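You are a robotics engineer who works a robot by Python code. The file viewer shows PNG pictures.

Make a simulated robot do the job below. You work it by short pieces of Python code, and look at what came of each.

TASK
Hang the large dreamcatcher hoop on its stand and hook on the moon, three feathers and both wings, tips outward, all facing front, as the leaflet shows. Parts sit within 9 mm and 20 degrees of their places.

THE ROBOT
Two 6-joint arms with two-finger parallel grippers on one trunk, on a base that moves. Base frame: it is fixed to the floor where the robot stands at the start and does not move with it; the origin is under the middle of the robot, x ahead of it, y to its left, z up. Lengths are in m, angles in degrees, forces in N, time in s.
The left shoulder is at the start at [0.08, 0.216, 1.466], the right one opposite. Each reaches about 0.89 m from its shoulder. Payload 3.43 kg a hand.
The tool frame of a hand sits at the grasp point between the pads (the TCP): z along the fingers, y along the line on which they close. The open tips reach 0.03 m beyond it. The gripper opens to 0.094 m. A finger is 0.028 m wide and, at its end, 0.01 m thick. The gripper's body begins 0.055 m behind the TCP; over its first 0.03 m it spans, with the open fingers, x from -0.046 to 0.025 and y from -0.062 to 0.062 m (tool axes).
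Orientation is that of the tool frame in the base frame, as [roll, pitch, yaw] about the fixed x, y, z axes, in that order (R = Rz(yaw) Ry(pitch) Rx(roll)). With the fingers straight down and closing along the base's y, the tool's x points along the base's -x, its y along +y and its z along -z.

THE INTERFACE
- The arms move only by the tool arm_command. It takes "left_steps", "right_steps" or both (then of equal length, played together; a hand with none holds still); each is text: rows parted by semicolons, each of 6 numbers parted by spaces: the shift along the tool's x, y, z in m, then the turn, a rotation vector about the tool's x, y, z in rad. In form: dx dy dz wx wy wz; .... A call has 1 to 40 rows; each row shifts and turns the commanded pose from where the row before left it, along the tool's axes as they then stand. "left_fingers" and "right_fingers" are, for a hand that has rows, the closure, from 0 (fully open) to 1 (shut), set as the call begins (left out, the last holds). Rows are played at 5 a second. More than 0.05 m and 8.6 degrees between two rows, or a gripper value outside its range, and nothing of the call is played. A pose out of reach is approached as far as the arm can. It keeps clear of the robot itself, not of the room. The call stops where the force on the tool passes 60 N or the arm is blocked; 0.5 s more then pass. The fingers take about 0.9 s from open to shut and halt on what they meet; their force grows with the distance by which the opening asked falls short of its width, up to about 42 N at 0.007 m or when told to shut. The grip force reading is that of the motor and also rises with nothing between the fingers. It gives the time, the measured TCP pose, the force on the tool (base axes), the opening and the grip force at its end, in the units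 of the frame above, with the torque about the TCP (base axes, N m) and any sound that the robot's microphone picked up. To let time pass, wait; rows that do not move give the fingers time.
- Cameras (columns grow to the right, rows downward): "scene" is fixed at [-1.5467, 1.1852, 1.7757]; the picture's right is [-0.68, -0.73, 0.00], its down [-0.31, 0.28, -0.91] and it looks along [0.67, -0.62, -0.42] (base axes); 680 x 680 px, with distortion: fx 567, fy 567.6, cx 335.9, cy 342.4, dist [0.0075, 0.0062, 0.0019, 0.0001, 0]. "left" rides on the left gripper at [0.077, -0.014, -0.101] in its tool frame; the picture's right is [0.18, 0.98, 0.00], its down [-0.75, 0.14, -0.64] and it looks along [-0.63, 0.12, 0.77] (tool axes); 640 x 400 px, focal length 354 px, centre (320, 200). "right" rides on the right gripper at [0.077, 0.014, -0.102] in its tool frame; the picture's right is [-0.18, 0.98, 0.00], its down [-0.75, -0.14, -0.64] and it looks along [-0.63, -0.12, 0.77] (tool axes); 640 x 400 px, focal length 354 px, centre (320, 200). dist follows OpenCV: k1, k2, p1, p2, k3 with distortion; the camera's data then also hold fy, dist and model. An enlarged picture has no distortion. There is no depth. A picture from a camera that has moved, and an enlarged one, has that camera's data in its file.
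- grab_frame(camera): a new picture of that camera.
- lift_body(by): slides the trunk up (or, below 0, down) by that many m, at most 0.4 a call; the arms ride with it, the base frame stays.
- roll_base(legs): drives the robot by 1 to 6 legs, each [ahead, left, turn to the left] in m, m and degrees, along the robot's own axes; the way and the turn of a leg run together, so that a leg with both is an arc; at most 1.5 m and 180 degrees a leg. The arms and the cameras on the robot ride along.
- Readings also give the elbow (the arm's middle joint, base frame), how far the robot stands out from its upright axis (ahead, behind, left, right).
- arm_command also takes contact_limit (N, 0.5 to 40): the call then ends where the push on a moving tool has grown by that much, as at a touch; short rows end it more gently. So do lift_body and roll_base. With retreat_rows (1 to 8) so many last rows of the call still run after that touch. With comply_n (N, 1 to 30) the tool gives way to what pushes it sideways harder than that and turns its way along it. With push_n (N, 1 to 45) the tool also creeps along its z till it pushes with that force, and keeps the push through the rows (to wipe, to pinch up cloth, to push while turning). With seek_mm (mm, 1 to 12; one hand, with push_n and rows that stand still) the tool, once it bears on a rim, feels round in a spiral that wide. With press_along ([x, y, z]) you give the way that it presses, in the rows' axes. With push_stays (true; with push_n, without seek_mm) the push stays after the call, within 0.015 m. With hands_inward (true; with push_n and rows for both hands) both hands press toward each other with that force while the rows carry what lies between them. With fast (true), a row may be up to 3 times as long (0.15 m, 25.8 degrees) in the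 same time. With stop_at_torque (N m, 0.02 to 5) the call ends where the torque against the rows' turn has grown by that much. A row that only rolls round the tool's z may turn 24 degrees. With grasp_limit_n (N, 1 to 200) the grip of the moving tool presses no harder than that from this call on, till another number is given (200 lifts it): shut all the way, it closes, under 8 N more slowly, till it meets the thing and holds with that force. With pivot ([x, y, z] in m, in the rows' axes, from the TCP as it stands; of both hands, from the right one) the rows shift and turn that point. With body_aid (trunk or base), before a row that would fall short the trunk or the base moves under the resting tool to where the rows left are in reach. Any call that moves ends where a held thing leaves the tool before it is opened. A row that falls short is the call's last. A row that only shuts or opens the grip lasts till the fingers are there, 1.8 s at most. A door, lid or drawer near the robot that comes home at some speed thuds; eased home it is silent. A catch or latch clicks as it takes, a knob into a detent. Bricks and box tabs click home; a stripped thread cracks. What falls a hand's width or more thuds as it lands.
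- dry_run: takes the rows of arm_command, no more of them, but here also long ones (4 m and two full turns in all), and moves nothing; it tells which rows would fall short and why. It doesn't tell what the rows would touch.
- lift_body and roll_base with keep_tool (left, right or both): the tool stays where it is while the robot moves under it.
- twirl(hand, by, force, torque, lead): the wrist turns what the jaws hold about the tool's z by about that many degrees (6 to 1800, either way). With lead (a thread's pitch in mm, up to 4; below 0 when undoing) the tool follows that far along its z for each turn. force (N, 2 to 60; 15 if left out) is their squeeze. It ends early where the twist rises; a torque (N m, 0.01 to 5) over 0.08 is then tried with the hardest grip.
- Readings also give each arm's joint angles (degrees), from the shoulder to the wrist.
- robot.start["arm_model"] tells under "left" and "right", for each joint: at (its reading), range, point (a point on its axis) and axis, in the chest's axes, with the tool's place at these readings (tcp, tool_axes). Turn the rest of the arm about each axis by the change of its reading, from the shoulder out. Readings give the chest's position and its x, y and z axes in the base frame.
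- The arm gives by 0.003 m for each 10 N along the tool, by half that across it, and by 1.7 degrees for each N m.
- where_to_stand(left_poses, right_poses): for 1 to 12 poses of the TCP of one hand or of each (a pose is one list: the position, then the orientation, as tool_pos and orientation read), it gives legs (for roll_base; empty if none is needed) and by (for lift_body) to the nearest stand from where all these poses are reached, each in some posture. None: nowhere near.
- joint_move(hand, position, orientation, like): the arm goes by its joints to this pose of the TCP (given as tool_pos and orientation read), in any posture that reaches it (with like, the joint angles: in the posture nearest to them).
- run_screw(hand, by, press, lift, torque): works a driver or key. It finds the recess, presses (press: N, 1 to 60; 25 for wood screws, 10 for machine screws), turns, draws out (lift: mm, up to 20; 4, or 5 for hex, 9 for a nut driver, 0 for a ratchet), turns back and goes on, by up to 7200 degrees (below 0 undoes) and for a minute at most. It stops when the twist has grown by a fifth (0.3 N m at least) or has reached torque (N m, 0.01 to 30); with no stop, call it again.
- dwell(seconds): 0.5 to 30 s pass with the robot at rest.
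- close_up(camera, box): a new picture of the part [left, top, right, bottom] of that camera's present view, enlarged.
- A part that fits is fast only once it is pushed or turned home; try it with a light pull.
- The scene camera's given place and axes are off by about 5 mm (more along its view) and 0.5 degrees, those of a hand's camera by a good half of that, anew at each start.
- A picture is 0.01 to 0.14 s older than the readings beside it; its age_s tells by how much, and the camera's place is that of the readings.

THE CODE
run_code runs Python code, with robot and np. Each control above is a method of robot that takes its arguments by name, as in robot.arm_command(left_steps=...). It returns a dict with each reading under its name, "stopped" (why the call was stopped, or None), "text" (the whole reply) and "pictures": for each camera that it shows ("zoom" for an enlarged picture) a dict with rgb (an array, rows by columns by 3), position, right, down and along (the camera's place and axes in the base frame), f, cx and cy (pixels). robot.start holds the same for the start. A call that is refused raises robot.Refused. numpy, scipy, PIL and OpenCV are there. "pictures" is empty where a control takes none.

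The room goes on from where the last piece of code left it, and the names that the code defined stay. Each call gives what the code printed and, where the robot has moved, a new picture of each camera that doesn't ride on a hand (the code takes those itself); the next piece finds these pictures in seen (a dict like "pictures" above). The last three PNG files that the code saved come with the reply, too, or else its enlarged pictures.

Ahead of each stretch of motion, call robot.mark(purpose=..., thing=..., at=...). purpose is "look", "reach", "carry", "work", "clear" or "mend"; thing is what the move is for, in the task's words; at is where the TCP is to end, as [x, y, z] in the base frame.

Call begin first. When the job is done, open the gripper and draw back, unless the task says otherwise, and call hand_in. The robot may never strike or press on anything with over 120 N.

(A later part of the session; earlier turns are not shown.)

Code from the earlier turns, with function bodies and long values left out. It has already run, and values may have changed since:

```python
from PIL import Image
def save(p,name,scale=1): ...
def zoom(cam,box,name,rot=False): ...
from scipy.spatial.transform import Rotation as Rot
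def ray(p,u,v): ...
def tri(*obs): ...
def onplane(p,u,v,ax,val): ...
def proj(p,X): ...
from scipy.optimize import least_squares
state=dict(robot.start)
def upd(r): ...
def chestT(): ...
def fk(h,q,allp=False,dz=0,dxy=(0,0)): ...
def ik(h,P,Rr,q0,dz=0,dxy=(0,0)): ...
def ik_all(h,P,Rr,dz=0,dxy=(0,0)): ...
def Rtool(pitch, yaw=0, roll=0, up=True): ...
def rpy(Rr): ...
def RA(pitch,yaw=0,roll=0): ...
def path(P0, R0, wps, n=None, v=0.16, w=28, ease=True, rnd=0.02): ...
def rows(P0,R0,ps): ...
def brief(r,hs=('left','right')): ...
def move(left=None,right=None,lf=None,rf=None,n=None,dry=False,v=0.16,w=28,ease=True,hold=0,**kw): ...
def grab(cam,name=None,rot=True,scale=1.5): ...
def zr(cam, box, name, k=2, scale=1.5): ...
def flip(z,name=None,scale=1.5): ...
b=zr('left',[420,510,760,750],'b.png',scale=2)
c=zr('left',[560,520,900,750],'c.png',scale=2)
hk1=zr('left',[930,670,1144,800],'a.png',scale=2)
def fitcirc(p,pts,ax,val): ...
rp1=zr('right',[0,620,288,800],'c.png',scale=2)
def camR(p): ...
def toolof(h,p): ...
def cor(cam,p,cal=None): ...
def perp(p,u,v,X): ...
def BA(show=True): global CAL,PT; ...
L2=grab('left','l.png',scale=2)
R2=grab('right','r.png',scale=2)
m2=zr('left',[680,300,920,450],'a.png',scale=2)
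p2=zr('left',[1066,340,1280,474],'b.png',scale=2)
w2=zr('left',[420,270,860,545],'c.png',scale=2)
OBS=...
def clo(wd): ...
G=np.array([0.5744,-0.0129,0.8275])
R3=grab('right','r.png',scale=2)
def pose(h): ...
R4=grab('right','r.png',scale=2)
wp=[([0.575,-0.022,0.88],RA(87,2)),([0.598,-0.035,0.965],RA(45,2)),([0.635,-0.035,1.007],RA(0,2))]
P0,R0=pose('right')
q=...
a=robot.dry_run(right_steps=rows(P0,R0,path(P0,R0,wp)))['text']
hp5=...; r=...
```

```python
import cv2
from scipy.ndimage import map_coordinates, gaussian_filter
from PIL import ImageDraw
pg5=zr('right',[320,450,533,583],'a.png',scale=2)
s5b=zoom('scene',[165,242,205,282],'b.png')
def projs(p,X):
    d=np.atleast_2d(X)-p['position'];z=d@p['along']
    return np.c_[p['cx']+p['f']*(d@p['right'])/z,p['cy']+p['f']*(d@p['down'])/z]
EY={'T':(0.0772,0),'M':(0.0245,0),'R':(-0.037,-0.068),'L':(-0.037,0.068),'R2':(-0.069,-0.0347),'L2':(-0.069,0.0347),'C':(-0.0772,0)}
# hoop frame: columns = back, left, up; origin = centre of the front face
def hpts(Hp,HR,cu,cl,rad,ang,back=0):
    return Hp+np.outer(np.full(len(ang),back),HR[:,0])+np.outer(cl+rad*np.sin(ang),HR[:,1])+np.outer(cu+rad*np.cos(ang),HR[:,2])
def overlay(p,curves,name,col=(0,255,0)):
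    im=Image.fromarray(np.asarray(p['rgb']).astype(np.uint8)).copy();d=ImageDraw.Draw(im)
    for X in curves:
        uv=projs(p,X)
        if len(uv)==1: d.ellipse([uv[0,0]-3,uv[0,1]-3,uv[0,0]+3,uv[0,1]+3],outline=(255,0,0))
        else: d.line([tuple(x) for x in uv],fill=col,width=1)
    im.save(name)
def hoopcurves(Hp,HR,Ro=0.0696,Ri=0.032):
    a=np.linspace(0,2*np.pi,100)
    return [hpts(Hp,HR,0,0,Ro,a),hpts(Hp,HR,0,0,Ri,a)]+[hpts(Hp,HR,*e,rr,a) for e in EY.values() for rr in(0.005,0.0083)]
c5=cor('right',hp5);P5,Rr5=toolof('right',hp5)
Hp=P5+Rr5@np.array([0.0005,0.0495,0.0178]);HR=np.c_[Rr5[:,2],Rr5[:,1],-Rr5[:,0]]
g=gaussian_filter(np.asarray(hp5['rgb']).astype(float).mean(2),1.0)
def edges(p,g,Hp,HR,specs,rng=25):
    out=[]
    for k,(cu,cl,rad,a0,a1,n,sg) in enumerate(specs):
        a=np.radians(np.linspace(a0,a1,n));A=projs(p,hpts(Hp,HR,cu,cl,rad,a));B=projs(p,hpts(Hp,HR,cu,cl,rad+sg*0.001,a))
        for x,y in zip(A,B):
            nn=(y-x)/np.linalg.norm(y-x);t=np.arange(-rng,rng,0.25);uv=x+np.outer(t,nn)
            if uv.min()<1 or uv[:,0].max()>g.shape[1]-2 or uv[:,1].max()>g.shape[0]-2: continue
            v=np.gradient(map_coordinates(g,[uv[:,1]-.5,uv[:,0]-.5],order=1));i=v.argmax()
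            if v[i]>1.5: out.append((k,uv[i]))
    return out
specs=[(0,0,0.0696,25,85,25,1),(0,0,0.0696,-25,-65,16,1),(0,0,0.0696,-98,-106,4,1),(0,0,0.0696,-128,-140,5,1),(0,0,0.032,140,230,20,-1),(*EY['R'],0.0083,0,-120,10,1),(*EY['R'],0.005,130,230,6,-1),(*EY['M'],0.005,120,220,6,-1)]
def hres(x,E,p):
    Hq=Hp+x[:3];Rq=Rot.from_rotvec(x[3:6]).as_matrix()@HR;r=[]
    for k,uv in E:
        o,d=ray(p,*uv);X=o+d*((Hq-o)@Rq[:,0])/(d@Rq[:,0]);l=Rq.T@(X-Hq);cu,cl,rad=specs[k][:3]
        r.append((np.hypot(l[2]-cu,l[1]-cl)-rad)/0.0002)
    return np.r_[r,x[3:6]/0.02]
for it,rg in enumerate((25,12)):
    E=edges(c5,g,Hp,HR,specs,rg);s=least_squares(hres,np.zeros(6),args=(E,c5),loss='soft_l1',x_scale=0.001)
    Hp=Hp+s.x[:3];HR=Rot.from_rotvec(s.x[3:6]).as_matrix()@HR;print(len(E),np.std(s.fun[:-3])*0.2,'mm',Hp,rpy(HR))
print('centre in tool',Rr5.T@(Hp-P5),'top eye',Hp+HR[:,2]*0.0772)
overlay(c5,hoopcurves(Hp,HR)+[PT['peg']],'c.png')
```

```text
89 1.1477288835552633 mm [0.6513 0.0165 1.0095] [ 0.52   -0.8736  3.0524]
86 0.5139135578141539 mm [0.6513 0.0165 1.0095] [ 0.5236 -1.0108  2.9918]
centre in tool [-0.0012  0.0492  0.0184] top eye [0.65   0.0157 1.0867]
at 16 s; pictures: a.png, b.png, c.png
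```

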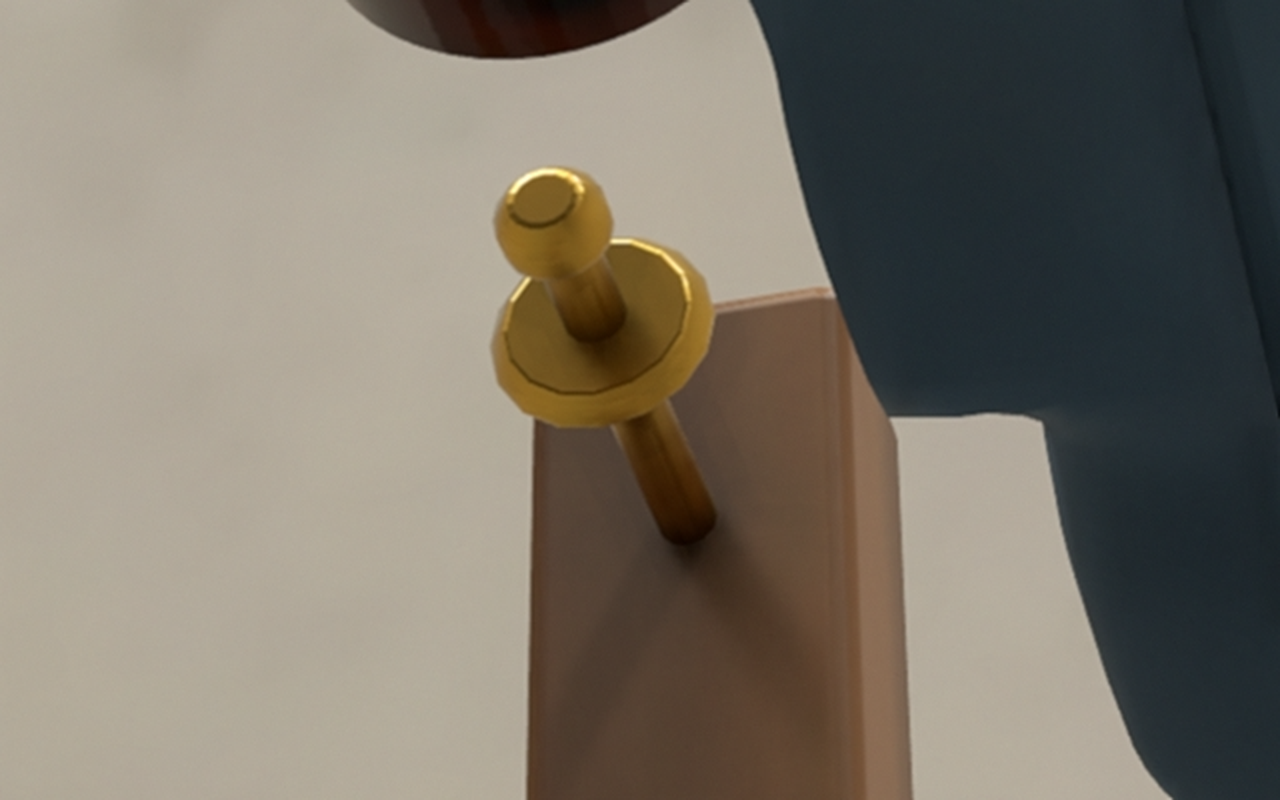

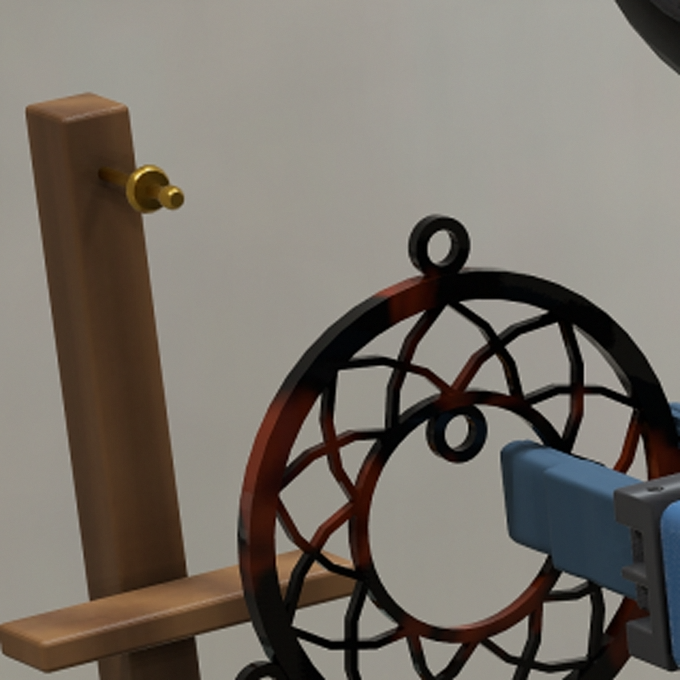

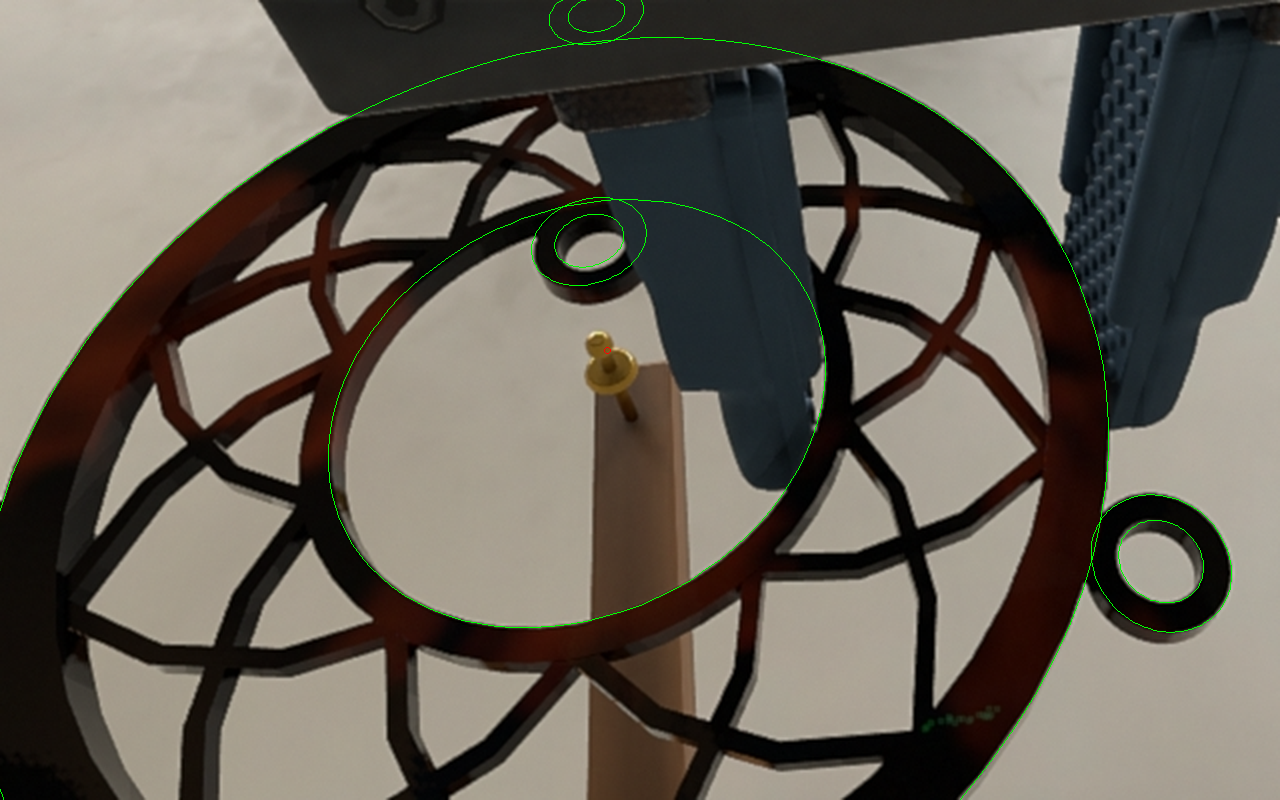

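```python
OBS+=[('right',pg5,545,198,'peg'),('right',pg5,595,316,'collar'),('right',pg5,688,520,'pegroot'),('scene',s5b,176,199,'peg'),
('right',hp5,590,242,'M5'),('scene',s5b,459,434,'M5')]
BA()
c5=cor('right',hp5)
for it,rg in enumerate((12,6)):
    E=edges(c5,g,Hp,HR,specs,rg);s=least_squares(hres,np.zeros(6),args=(E,c5),loss='soft_l1',x_scale=0.001)
    Hp=Hp+s.x[:3];HR=Rot.from_rotvec(s.x[3:6]).as_matrix()@HR;print(len(E),np.std(s.fun[:-3])*0.2,'mm',Hp,rpy(HR))
top=Hp+HR[:,2]*0.0772
print('centre in tool',Rr5.T@(Hp-P5),'top eye',top,'M',Hp+HR[:,2]*0.0245,'top in scene',proj(cor('scene',s5b),top),onplane(cor('scene',s5b),441,244,0,top[0]))
print(rpy(Rr5@RA(0,0).T))
```

```text
res scene sR [ 0.0265 -1.5415]
res right eL [0.0433 0.6279]
res left fF [-0.0865 -0.6023]
{'left': array([ 0.0021, -0.0023, -0.0063, -0.0005,  0.0012, -0.0008]), 'right': array([ 0.0028, -0.0014, -0.001 , -0.0003, -0.0013,  0.0049]), 'scene': array([ 0.0003,  0.0024, -0.0003, -0.0007,  0.    ,  0.0051])} [0.0136 0.0474 0.0299] cost 18.493528150262
M5 [0.6492 0.016  1.0323]
cbR [ 0.7579 -0.005   0.9643]
collar [0.7581 0.0443 1.0851]
eL [0.5325 0.103  0.8088]
eM [0.5963 0.0372 0.8084]
eR [ 0.5375 -0.0329  0.8091]
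eR2 [ 0.5029 -0.0009  0.8096]
eT [0.6488 0.0392 0.8089]
fF [0.5786 0.1254 0.7883]
fN [0.5378 0.1244 0.7886]
pbL [0.7843 0.0542 0.7986]
pbR [0.7851 0.0341 0.7986]
peg [0.7452 0.0435 1.0856]
pegroot [0.7838 0.0454 1.085 ]
postL [0.545  0.4787 0.9182]
postR [0.5575 0.1238 0.9185]
sL [0.7828 0.0886 0.7984]
sR [ 0.7857 -0.0003  0.7985]
86 0.5502145320103241 mm [0.6504 0.0166 1.0089] [ 0.4425 -0.9766  2.9675]
83 0.20364205038947017 mm [0.6504 0.0166 1.0089] [ 0.4389 -1.0387  2.9617]
centre in tool [-0.0006  0.0493  0.0175] top eye [0.6491 0.0159 1.0861] M [0.65   0.0164 1.0334] top in scene [437.6581 246.4028] [0.6491 0.0148 1.0865]
[ 0.124  -0.3626  2.4101]
at 16 s; pictures: none, as the robot has not moved
```

```python
def Rz(a): return Rot.from_euler('z',a,degrees=True).as_matrix()
top_t=Rr5.T@(top+[0,-0.0003,0.0002]-P5)
Rh=Rz(2.0)@HR.T@Rr5
tgt=np.array([0.730,0.0430,1.0856]);Pp=tgt-Rh@top_t;print(Pp)
robot.mark(purpose="carry",thing="large dreamcatcher hoop",at=Pp.tolist())
r=move(right=[(Pp+[-0.03,-0.003,0],Rh),(Pp,Rh)],v=0.09)
R6=grab('right','r.png',scale=2);P6,Rr6=toolof('right',R6);print('eye',P6+Rr6@top_t)
s6=zoom('scene',[160,238,196,274],'a.png')
l6=zr('left',[1066,0,1280,134],'b.png',scale=2)
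print(proj(cor('scene',s6),P6+Rr6@top_t),proj(cor('scene',s6),PT['peg']))
```

```text
[ 0.7137 -0.0064  1.0081]
t 17.6 stopped None
right [0.7136, -0.0073, 1.0098] [-179.9, 89.0, -178.6] F [-0.8, -0.6, -0.5] w 0.0398 g 20.1 q [-25.5, 19.4, 0.0, 80.2, -67.6, -26.4, 65.7]
eye [0.7305 0.0424 1.086 ]
[316.6046 300.8063] [287.4684 292.4868]
at 18 s; pictures: scene, r.png, a.png, b.png
```

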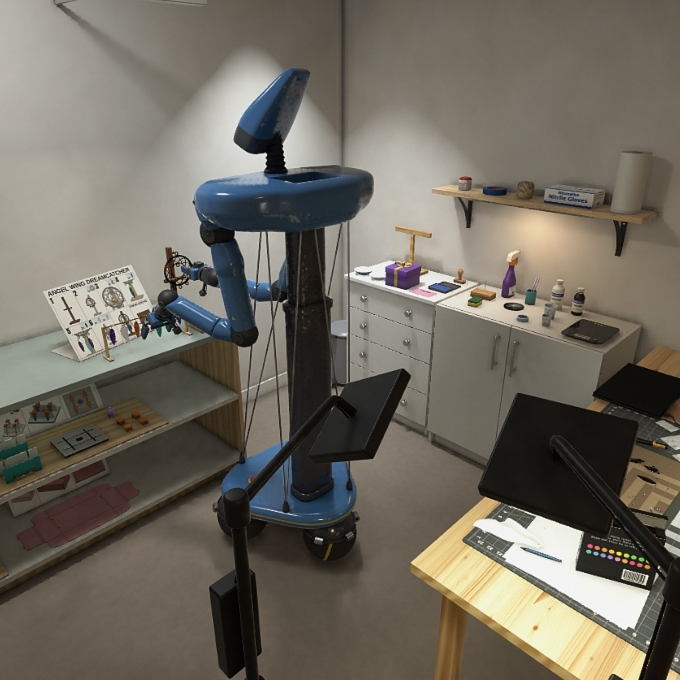

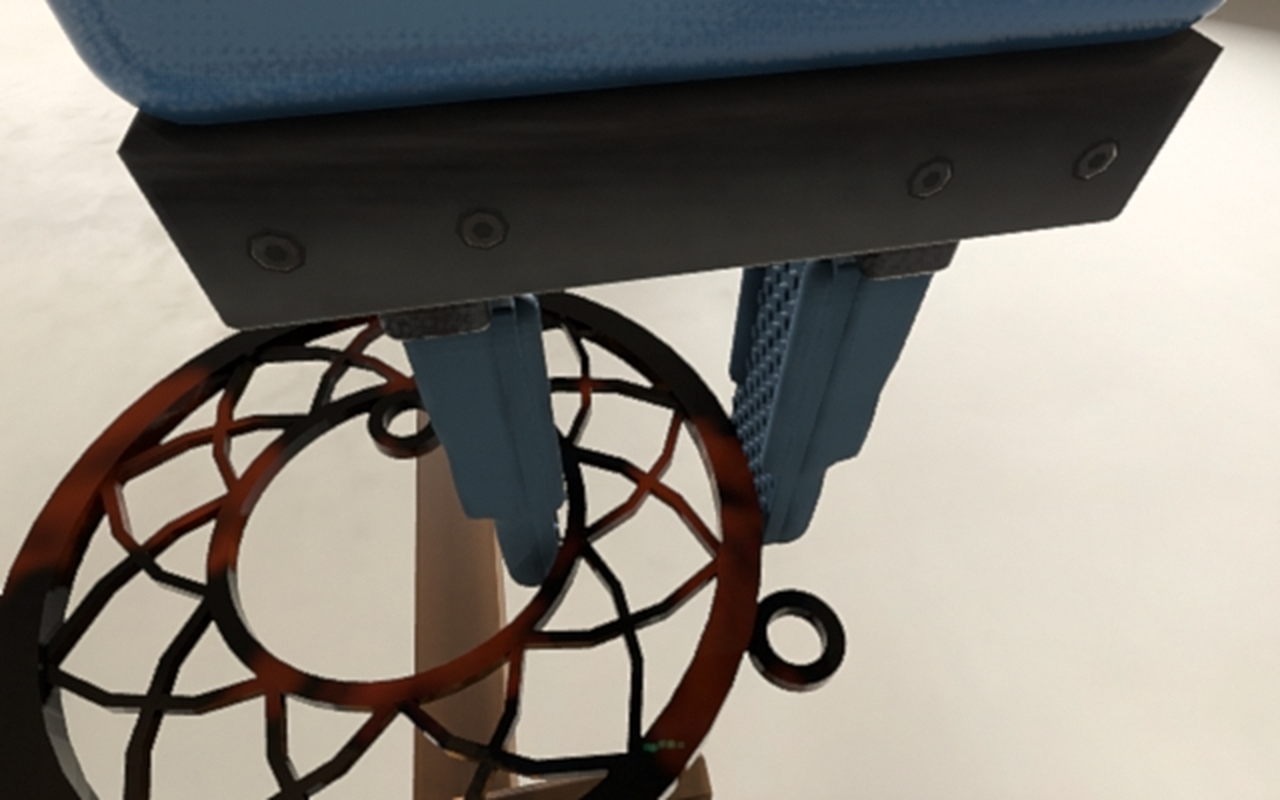

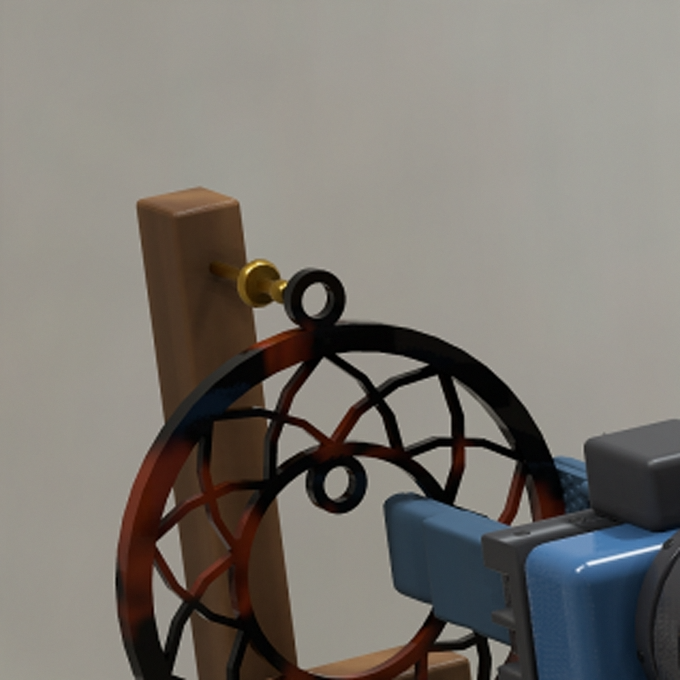

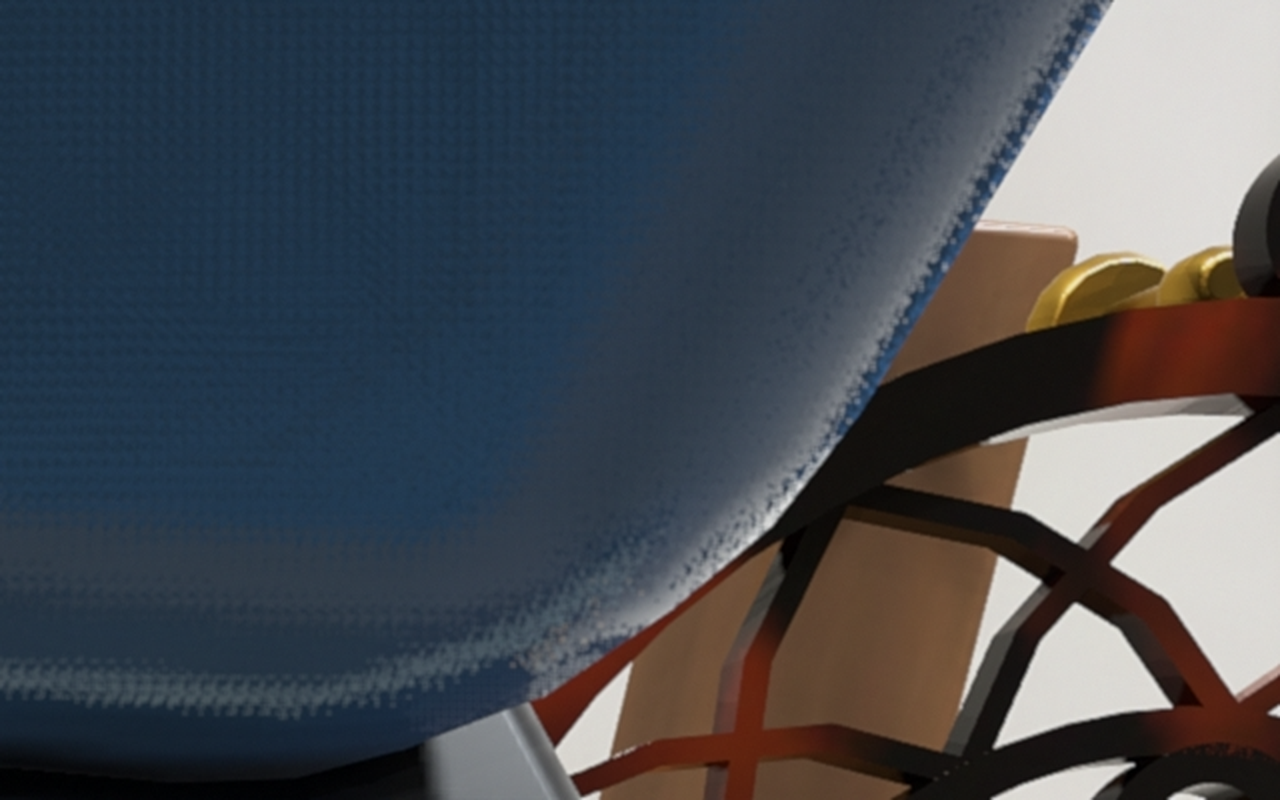

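```python
Hc_t=Rr5.T@(Hp-P5);HR_t=Rr5.T@HR
H6=P6+Rr6@Hc_t;HR6=Rr6@HR_t
cl=cor('left',l6)
overlay(cl,hoopcurves(H6,HR6)+hoopcurves(H6+HR6[:,0]*0.004,HR6)[:4]+[PT['peg'],PT['collar']],'a.png')
cs=cor('scene',s6);im=Image.fromarray(cs['rgb']).resize((1360,1360),Image.LANCZOS);cs2=dict(cs,rgb=np.asarray(im),f=cs['f']*2,cx=cs['cx']*2,cy=cs['cy']*2)
overlay(cs2,hoopcurves(H6,HR6)+[PT['peg'],PT['collar']],'b.png');Image.open('b.png').crop((300,400,1100,1100)).save('b.png')
```

```text
at 18 s; pictures: a.png, b.png
```

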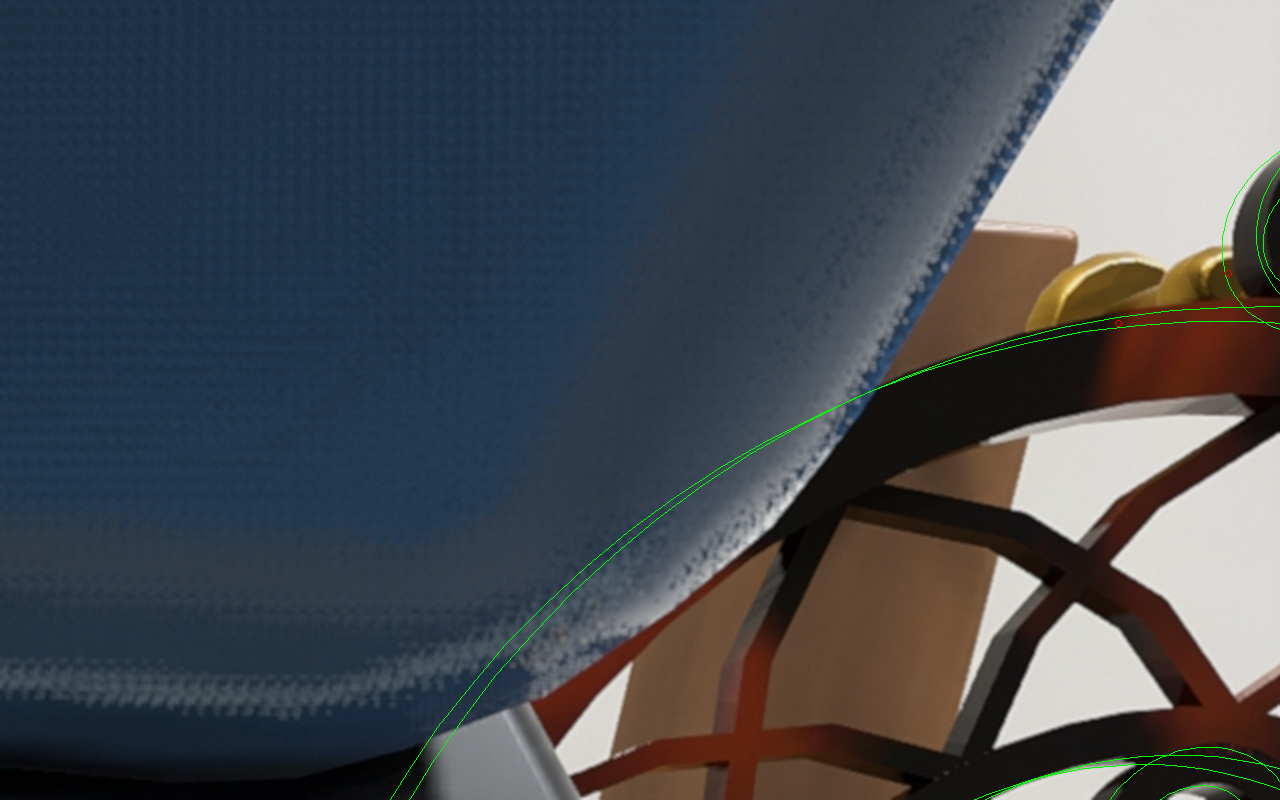

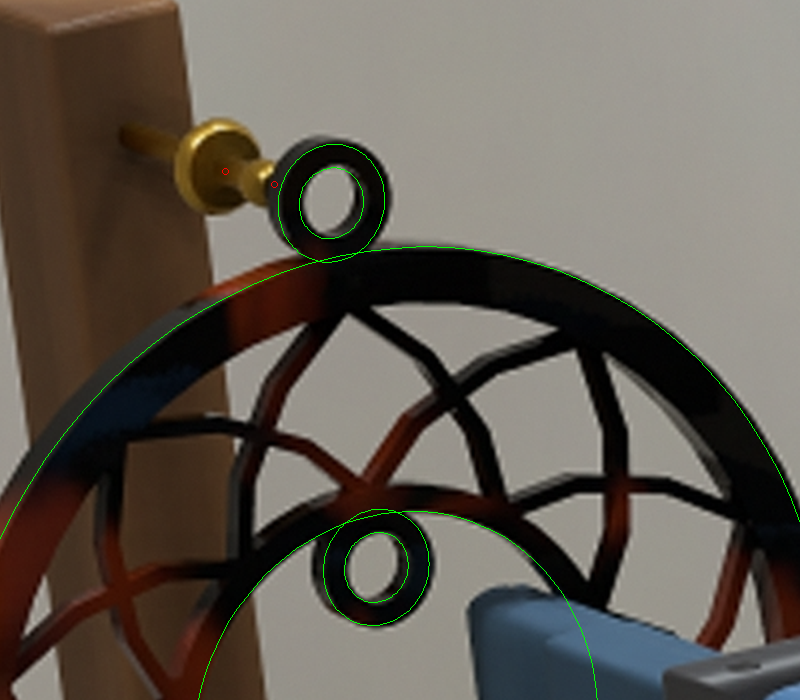

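```python
top_t=top_t+Rr6.T@np.array([0,-0.0005,0.0004])
t1=np.array([0.738,0.0432,1.0855]);t2=np.array([0.7525,0.0438,1.0853])
robot.mark(purpose="carry",thing="large dreamcatcher hoop",at=(t2-Rh@top_t).tolist())
r=move(right=[(t1-Rh@top_t,Rh),(t2-Rh@top_t,Rh)],n=8,contact_limit=3)
R7=grab('right');P7,Rr7=toolof('right',R7);print('eye',P7+Rr7@top_t,r['right_moment'])
s7=zoom('scene',[160,238,196,274],'a.png')
l7=zr('left',[1066,0,1280,134],'b.png',scale=2)
hp7=zr('right',[0,280,880,800],None,scale=2)
overlay(cor('right',hp7),hoopcurves(P7+Rr7@Hc_t,Rr7@HR_t),'c.png')
```

```text
t 19.5 stopped None
right [0.7356, -0.0066, 1.0076] [-150.0, 89.1, -148.2] F [-0.8, -0.4, -0.1] w 0.0398 g 19.8 q [-24.2, 22.9, 0.0, 74.4, -71.4, -23.9, 69.6]
eye [0.7517 0.0438 1.0852] [-0.05, 0.03, -0.01]
at 20 s; pictures: scene, a.png, b.png, c.png
```

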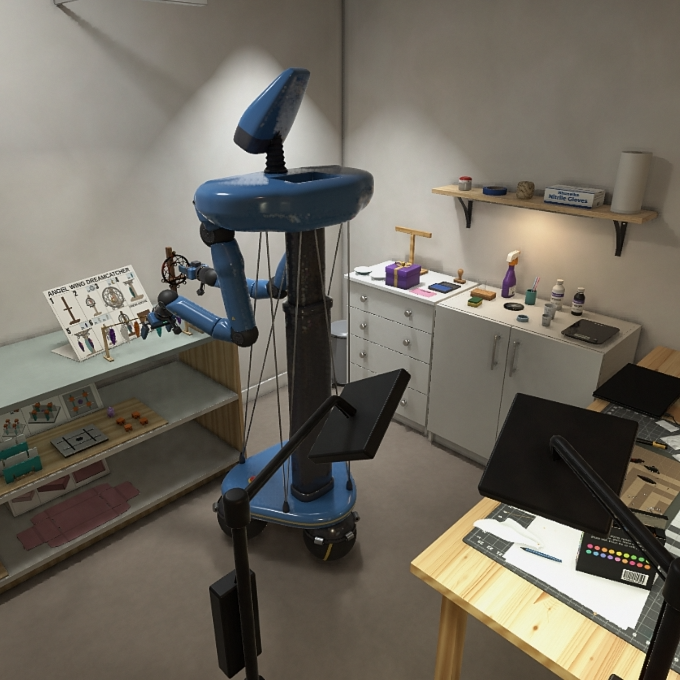

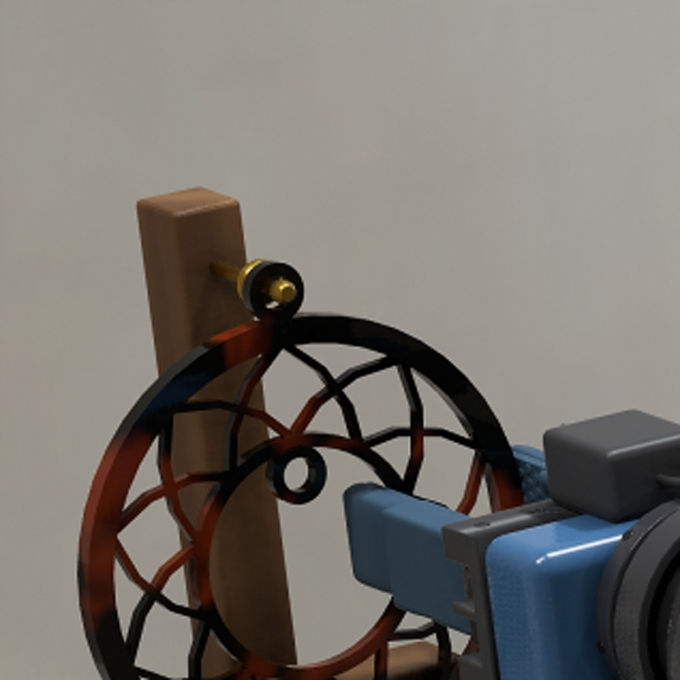

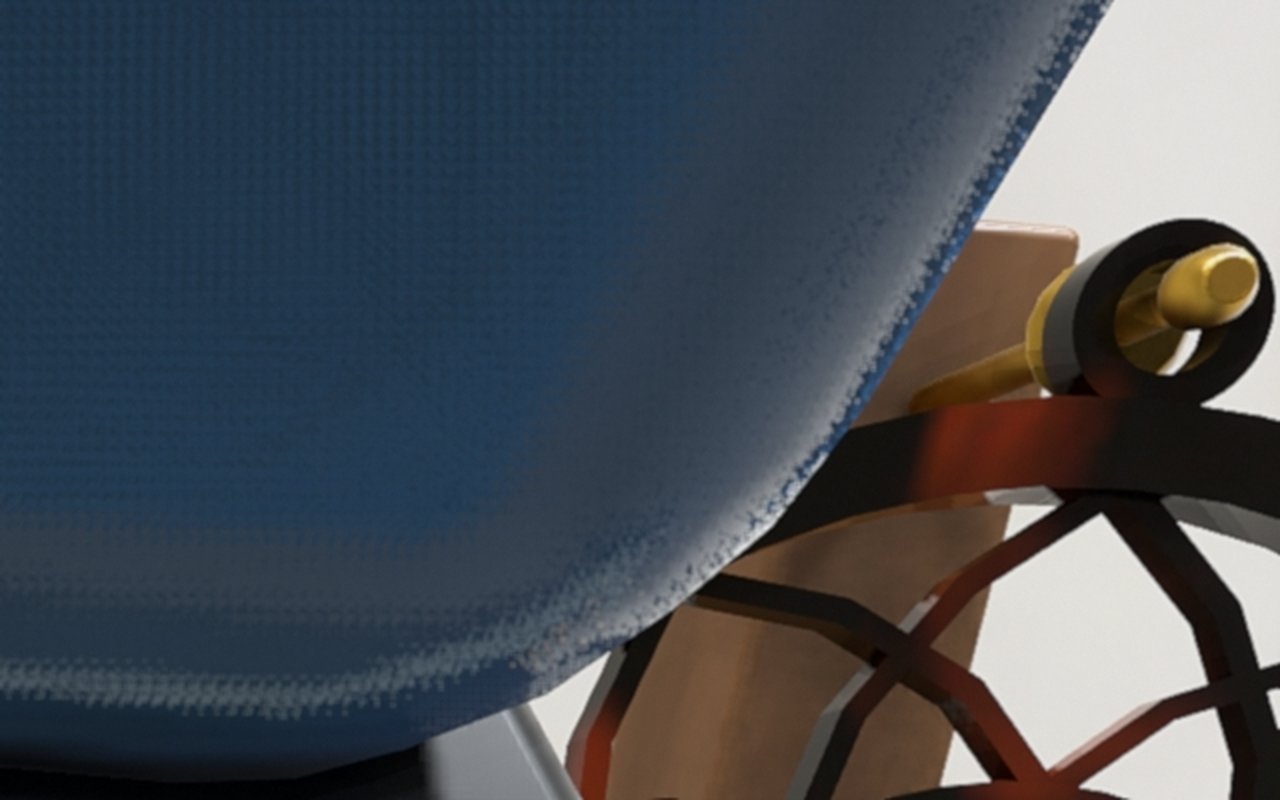

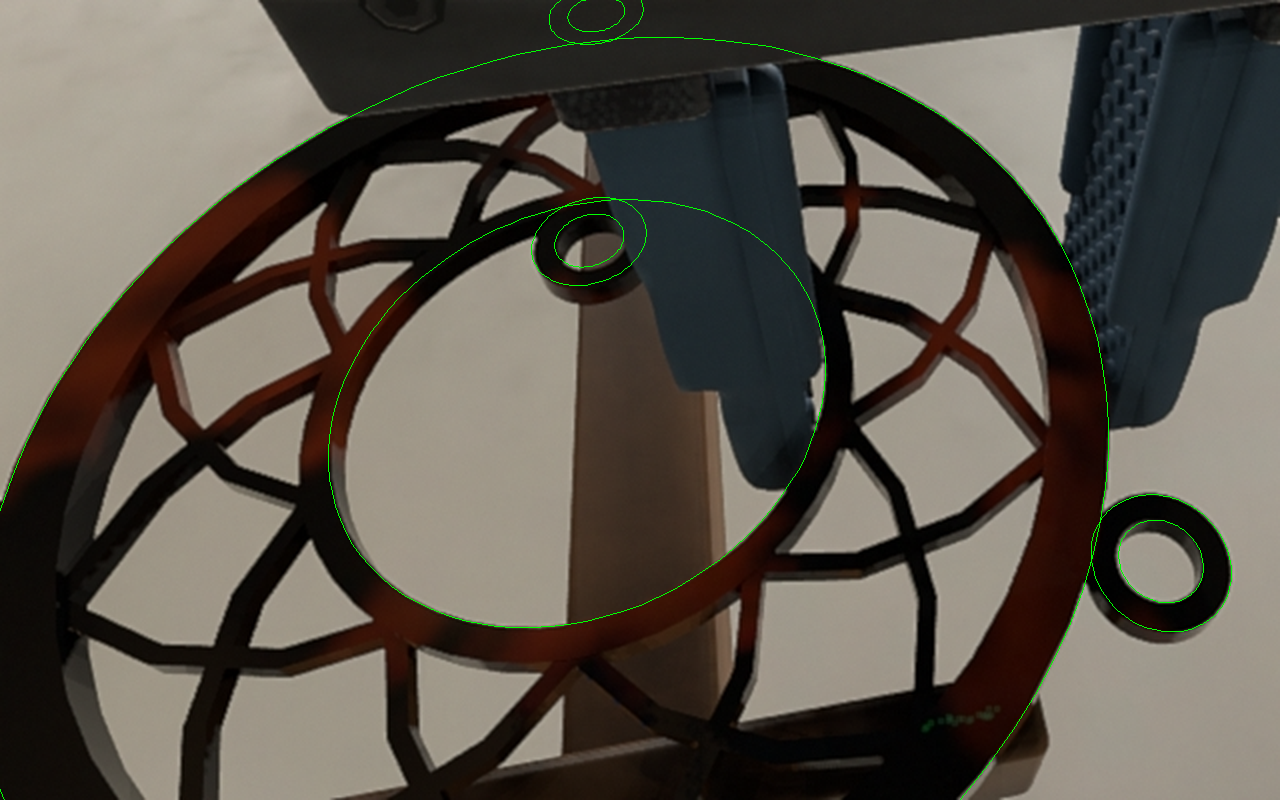

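```python
Pq=P7+[0.0008,0,-0.0019]
robot.mark(purpose="carry",thing="large dreamcatcher hoop",at=Pq.tolist())
r=move(right=[(Pq,Rr7)],n=3,contact_limit=2)
P8,Rr8=pose('right');print(P8+Rr8@top_t)
robot.mark(purpose="clear",thing="large dreamcatcher hoop",at=P8.tolist())
r=upd(robot.arm_command(right_steps='0 0 0 0 0 0;0 0 0 0 0 0;0 0 0 0 0 0',right_fingers=clo(0.053)));brief(r,('right',))
l8=zr('left',[1066,0,1280,134],'b.png',scale=2)
hp8=zr('right',[0,280,880,800],'c.png',scale=2)
```

```text
t 20.3 stopped None
right [0.7377, -0.0065, 1.0041] [-150.9, 89.2, -149.3] F [0.0, -0.5, -0.2] w 0.0398 g 19.7 q [-24.2, 23.0, 0.0, 73.8, -72.4, -23.7, 70.8]
[0.7537 0.0436 1.0836]
t 21.5 stopped None
right [0.7361, -0.0075, 1.0056] [-151.1, 89.2, -149.3] F [-0.1, -0.5, 0.6] w 0.0526 g 0.1 q [-24.2, 22.9, 0.0, 73.9, -72.3, -23.7, 70.7]
at 22 s; pictures: scene, b.png, c.png
```

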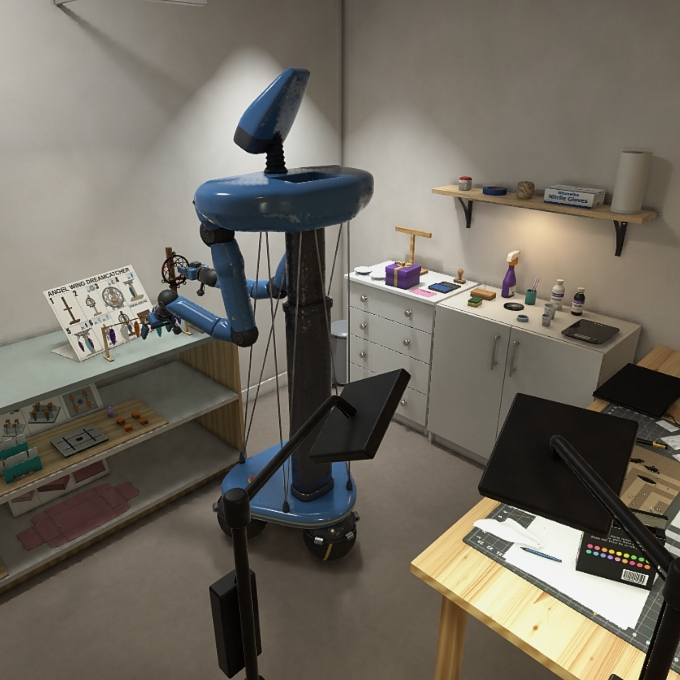

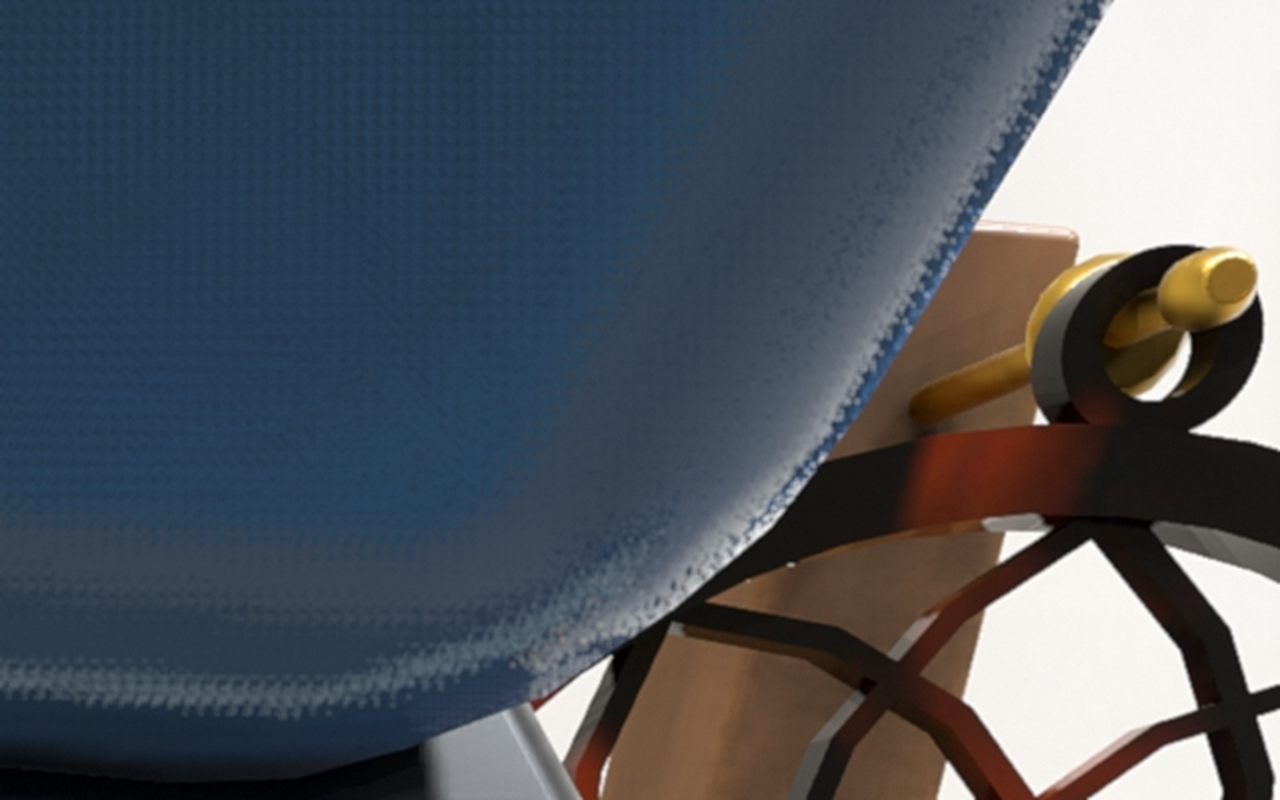

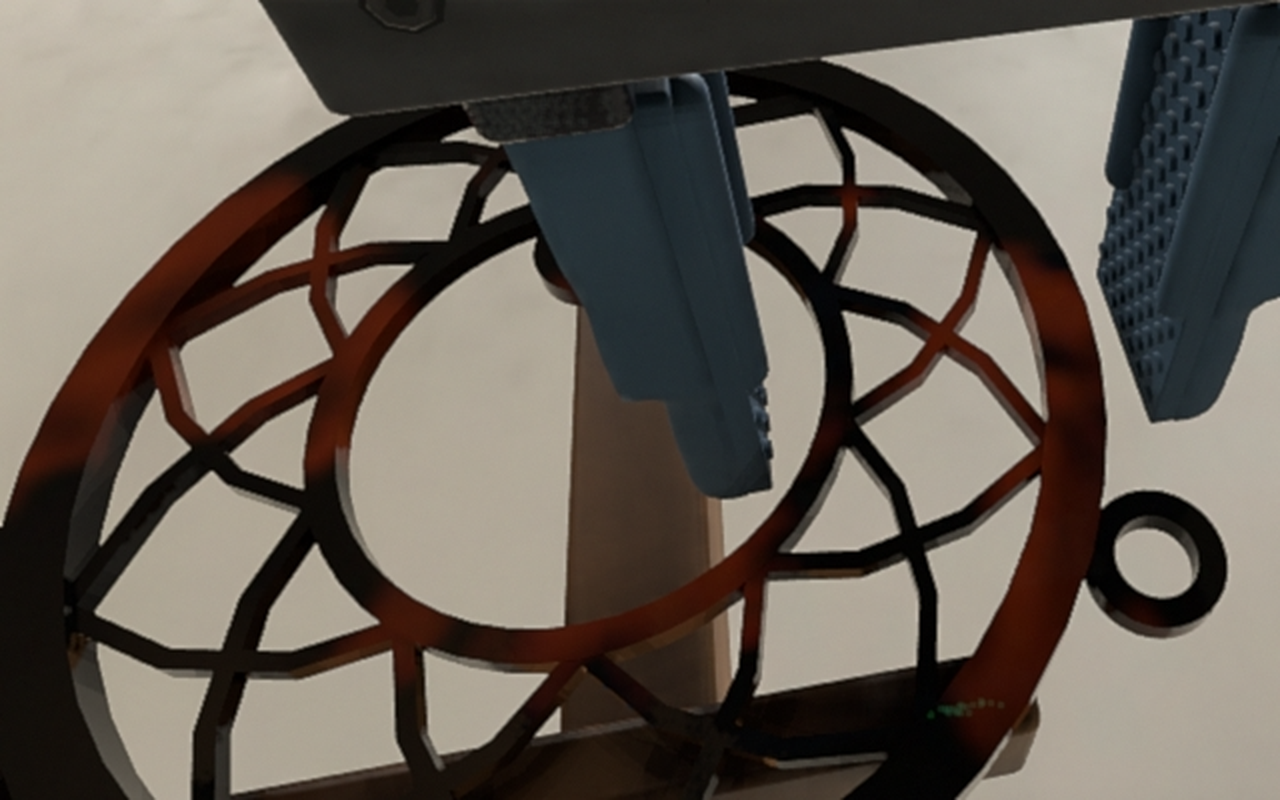

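```python
def T(*obs): return tri(*[(cor(c_,p),u,v) for c_,p,u,v in obs])
print('p2 hook base',T(('left',hk1,890,590),('left',p2,601,430)),'lower corner',T(('left',hk1,930,565),('left',p2,678,352)),'upper',T(('left',hk1,955,450),('left',p2,712,222)))
print('moon horn',T(('left',c,620,648),('left',m2,514,335)),'hook base',T(('left',c,535,622),('left',m2,368,309)))
print('teal hook base',T(('left',c,957,690),('left',m2,1076,401)))
print('wingR hook base',T(('left',b,232,497),('left',w2,213,161)))
def onpl(p,u,v,P,n):
    o,d=ray(p,u,v);return o+d*((P-o)@n)/(d@n)
ex=Rz(2)[:,0];ey=Rz(2)[:,1]
B=T(('left',hk1,890,590),('left',p2,601,430))[0]
for nm,p,pts in(('p2',p2,[(601,430),(603,412),(678,352),(712,222),(700,182),(645,172),(612,195)]),('hk1',hk1,[(890,590),(882,575),(930,565),(955,450),(945,405),(898,355),(880,365)])):
    print(nm,[np.round([(X-B)@ex*1000,(X-B)[2]*1000],1).tolist() for X in[onpl(cor('left',p),u,v,B,ey) for u,v in pts]])
railP=PT['postR'];
for u,v in[(800,211),(800,281)]: print('rail edge',onpl(cor('left',p2),u,v,railP,ex))
print('moon outline',[np.round(onpl(cor('left',m2),u,v,railP-0.002*ex,ex),4).tolist() for u,v in[(215,495),(514,333),(526,662),(420,699),(420,302),(398,76)]])
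print('hook tip from above',[onplane(cor('right',rp1),u,v,2,0.913) for u,v in[(19,393),(150,400),(160,475)]])
```

```text
p2 hook base (array([0.56  , 0.1519, 0.8999]), [0.0008, 0.0008]) lower corner (array([0.5542, 0.1527, 0.9056]), [0.0004, 0.0004]) upper (array([0.5551, 0.1523, 0.9132]), [0.0002, 0.0002])
moon horn (array([0.5529, 0.2897, 0.8995]), [0.0007, 0.0007]) hook base (array([0.5543, 0.2998, 0.8998]), [0.0008, 0.0008])
teal hook base (array([0.5575, 0.2508, 0.8996]), [0.0009, 0.0009])
wingR hook base (array([0.5502, 0.3978, 0.8995]), [0.0009, 0.0009])
p2 [[1.6, -0.1], [1.8, 0.9], [-3.4, 5.5], [-3.3, 13.2], [-1.4, 15.3], [3.7, 15.3], [6.2, 13.5]]
hk1 [[-1.6, 0.7], [-0.4, 1.0], [-4.8, 5.0], [-4.3, 12.9], [-2.2, 14.6], [3.6, 14.1], [5.2, 12.3]]
rail edge [0.5567 0.1473 0.9144]
rail edge [0.5568 0.1463 0.9104]
moon outline [[0.5491, 0.3093, 0.886], [0.5497, 0.2907, 0.8999], [0.5499, 0.2864, 0.8774], [0.5496, 0.2932, 0.8737], [0.5495, 0.2973, 0.9012], [0.5494, 0.301, 0.9162]]
hook tip from above [array([0.561 , 0.1517, 0.913 ]), array([0.5592, 0.1442, 0.913 ]), array([0.5547, 0.1422, 0.913 ])]
at 22 s; pictures: none, as the robot has not moved
```

```python
def RX(a): return Rot.from_euler('x',a,degrees=True).as_matrix()
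OBSR=(np.array([0.683,-0.160,1.02]),RA(45,68))
MP=(np.array([0.497,0.2966,0.8928]),RA(15,2))
Pn,Rn=pose('right')
wr=[([0.665,-0.07,1.01],RA(14,22)),OBSR]
q=np.array(state['right_joint angles'])
for P,Rr in path(Pn-[0.035,0,0],Rn,wr)[::3]:
    q,e=ik('right',P,Rr,q);print(P,np.round(q),round(e,4))
q=np.array(state['left_joint angles'])
for P,Rr in path(*pose('left'),[MP])[::3]:
    q,e=ik('left',P,Rr,q);print(P,np.round(q),round(e,4))
move(left=[MP],right=[(Pn-[0.035,0,0],Rn)]+wr,dry=True)
```

```text
[ 0.699  -0.0081  1.0048] [-26.  17.   0.  83. -66. -26.  64.] 0.0
[ 0.6786 -0.0375  1.0072] [-19.  11.   0.  95. -21. -24.  20.] 0.0
[ 0.665  -0.0749  1.0105] [ -9.  10.   0. 102.  23. -41. -22.] 0.0
[ 0.6656 -0.1059  1.0135] [ -0.  16.   0. 101.  37. -61. -40.] 0.0
[ 0.6691 -0.1329  1.0164] [  5.  24.   0.  95.  43. -80. -50.] 0.0
[ 0.6776 -0.1536  1.019 ] [  8.  33.   0.  83.  45. -94. -59.] 0.0
[ 0.683 -0.16   1.02 ] [  8.  38.   0.  77.  44. -99. -63.] 0.0
[0.4233 0.3186 0.8998] [ 26. -18.   0. 130.  17. -74. -25.] 0.0
[0.4533 0.3096 0.8969] [ 24. -20.   0. 124.  23. -53. -28.] 0.0
[0.4853 0.3001 0.8939] [ 20. -20.   0. 116.  35. -31. -38.] 0.0
21 every row is in reach
at 22 s; pictures: scene
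```

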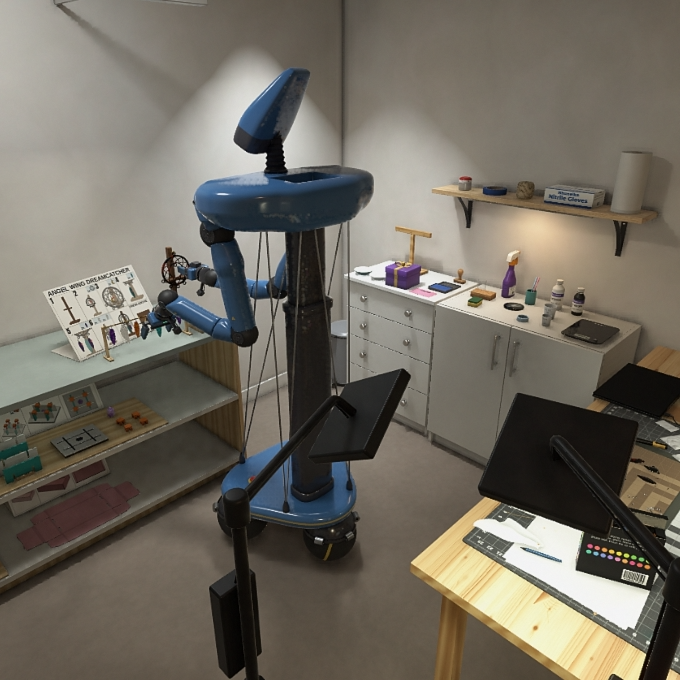

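```python
robot.mark(purpose="clear",thing="large dreamcatcher hoop",at=(Pn-[0.035,0.001,0]).tolist())
r=move(right=[(Pn-[0.035,0.001,0],Rn)],n=4)
robot.mark(purpose="reach",thing="moon",at=MP[0].tolist())
r=move(left=[MP],right=wr,lf=clo(0.035),rf=0.0)
L9=grab('left','l.png',scale=2);R9=grab('right','r.png',scale=2);print(toolof('left',L9)[0])
```

```text
t 22.7 stopped None
right [0.6991, -0.0054, 1.0048] [-150.2, 89.1, -148.5] F [0.0, 1.0, 0.9] w 0.0526 g 0.1 q [-26.0, 17.3, 0.0, 82.3, -68.2, -26.2, 65.9]
t 26.9 stopped None
left [0.4969, 0.2957, 0.8926] [-179.8, 74.9, -177.8] F [-0.1, 0.1, 0.0] w 0.0352 g 0.1 q [18.5, -19.8, 0.0, 111.7, 43.2, -23.6, -45.1]
right [0.6836, -0.1609, 1.0196] [-179.6, 44.9, -112.0] F [-0.2, -1.2, 0.6] w 0.0938 g 0.0 q [8.2, 37.7, 0.0, 77.7, 43.8, -98.4, -62.6]
[0.4986 0.296  0.8939]
at 27 s; pictures: scene, l.png, r.png
```

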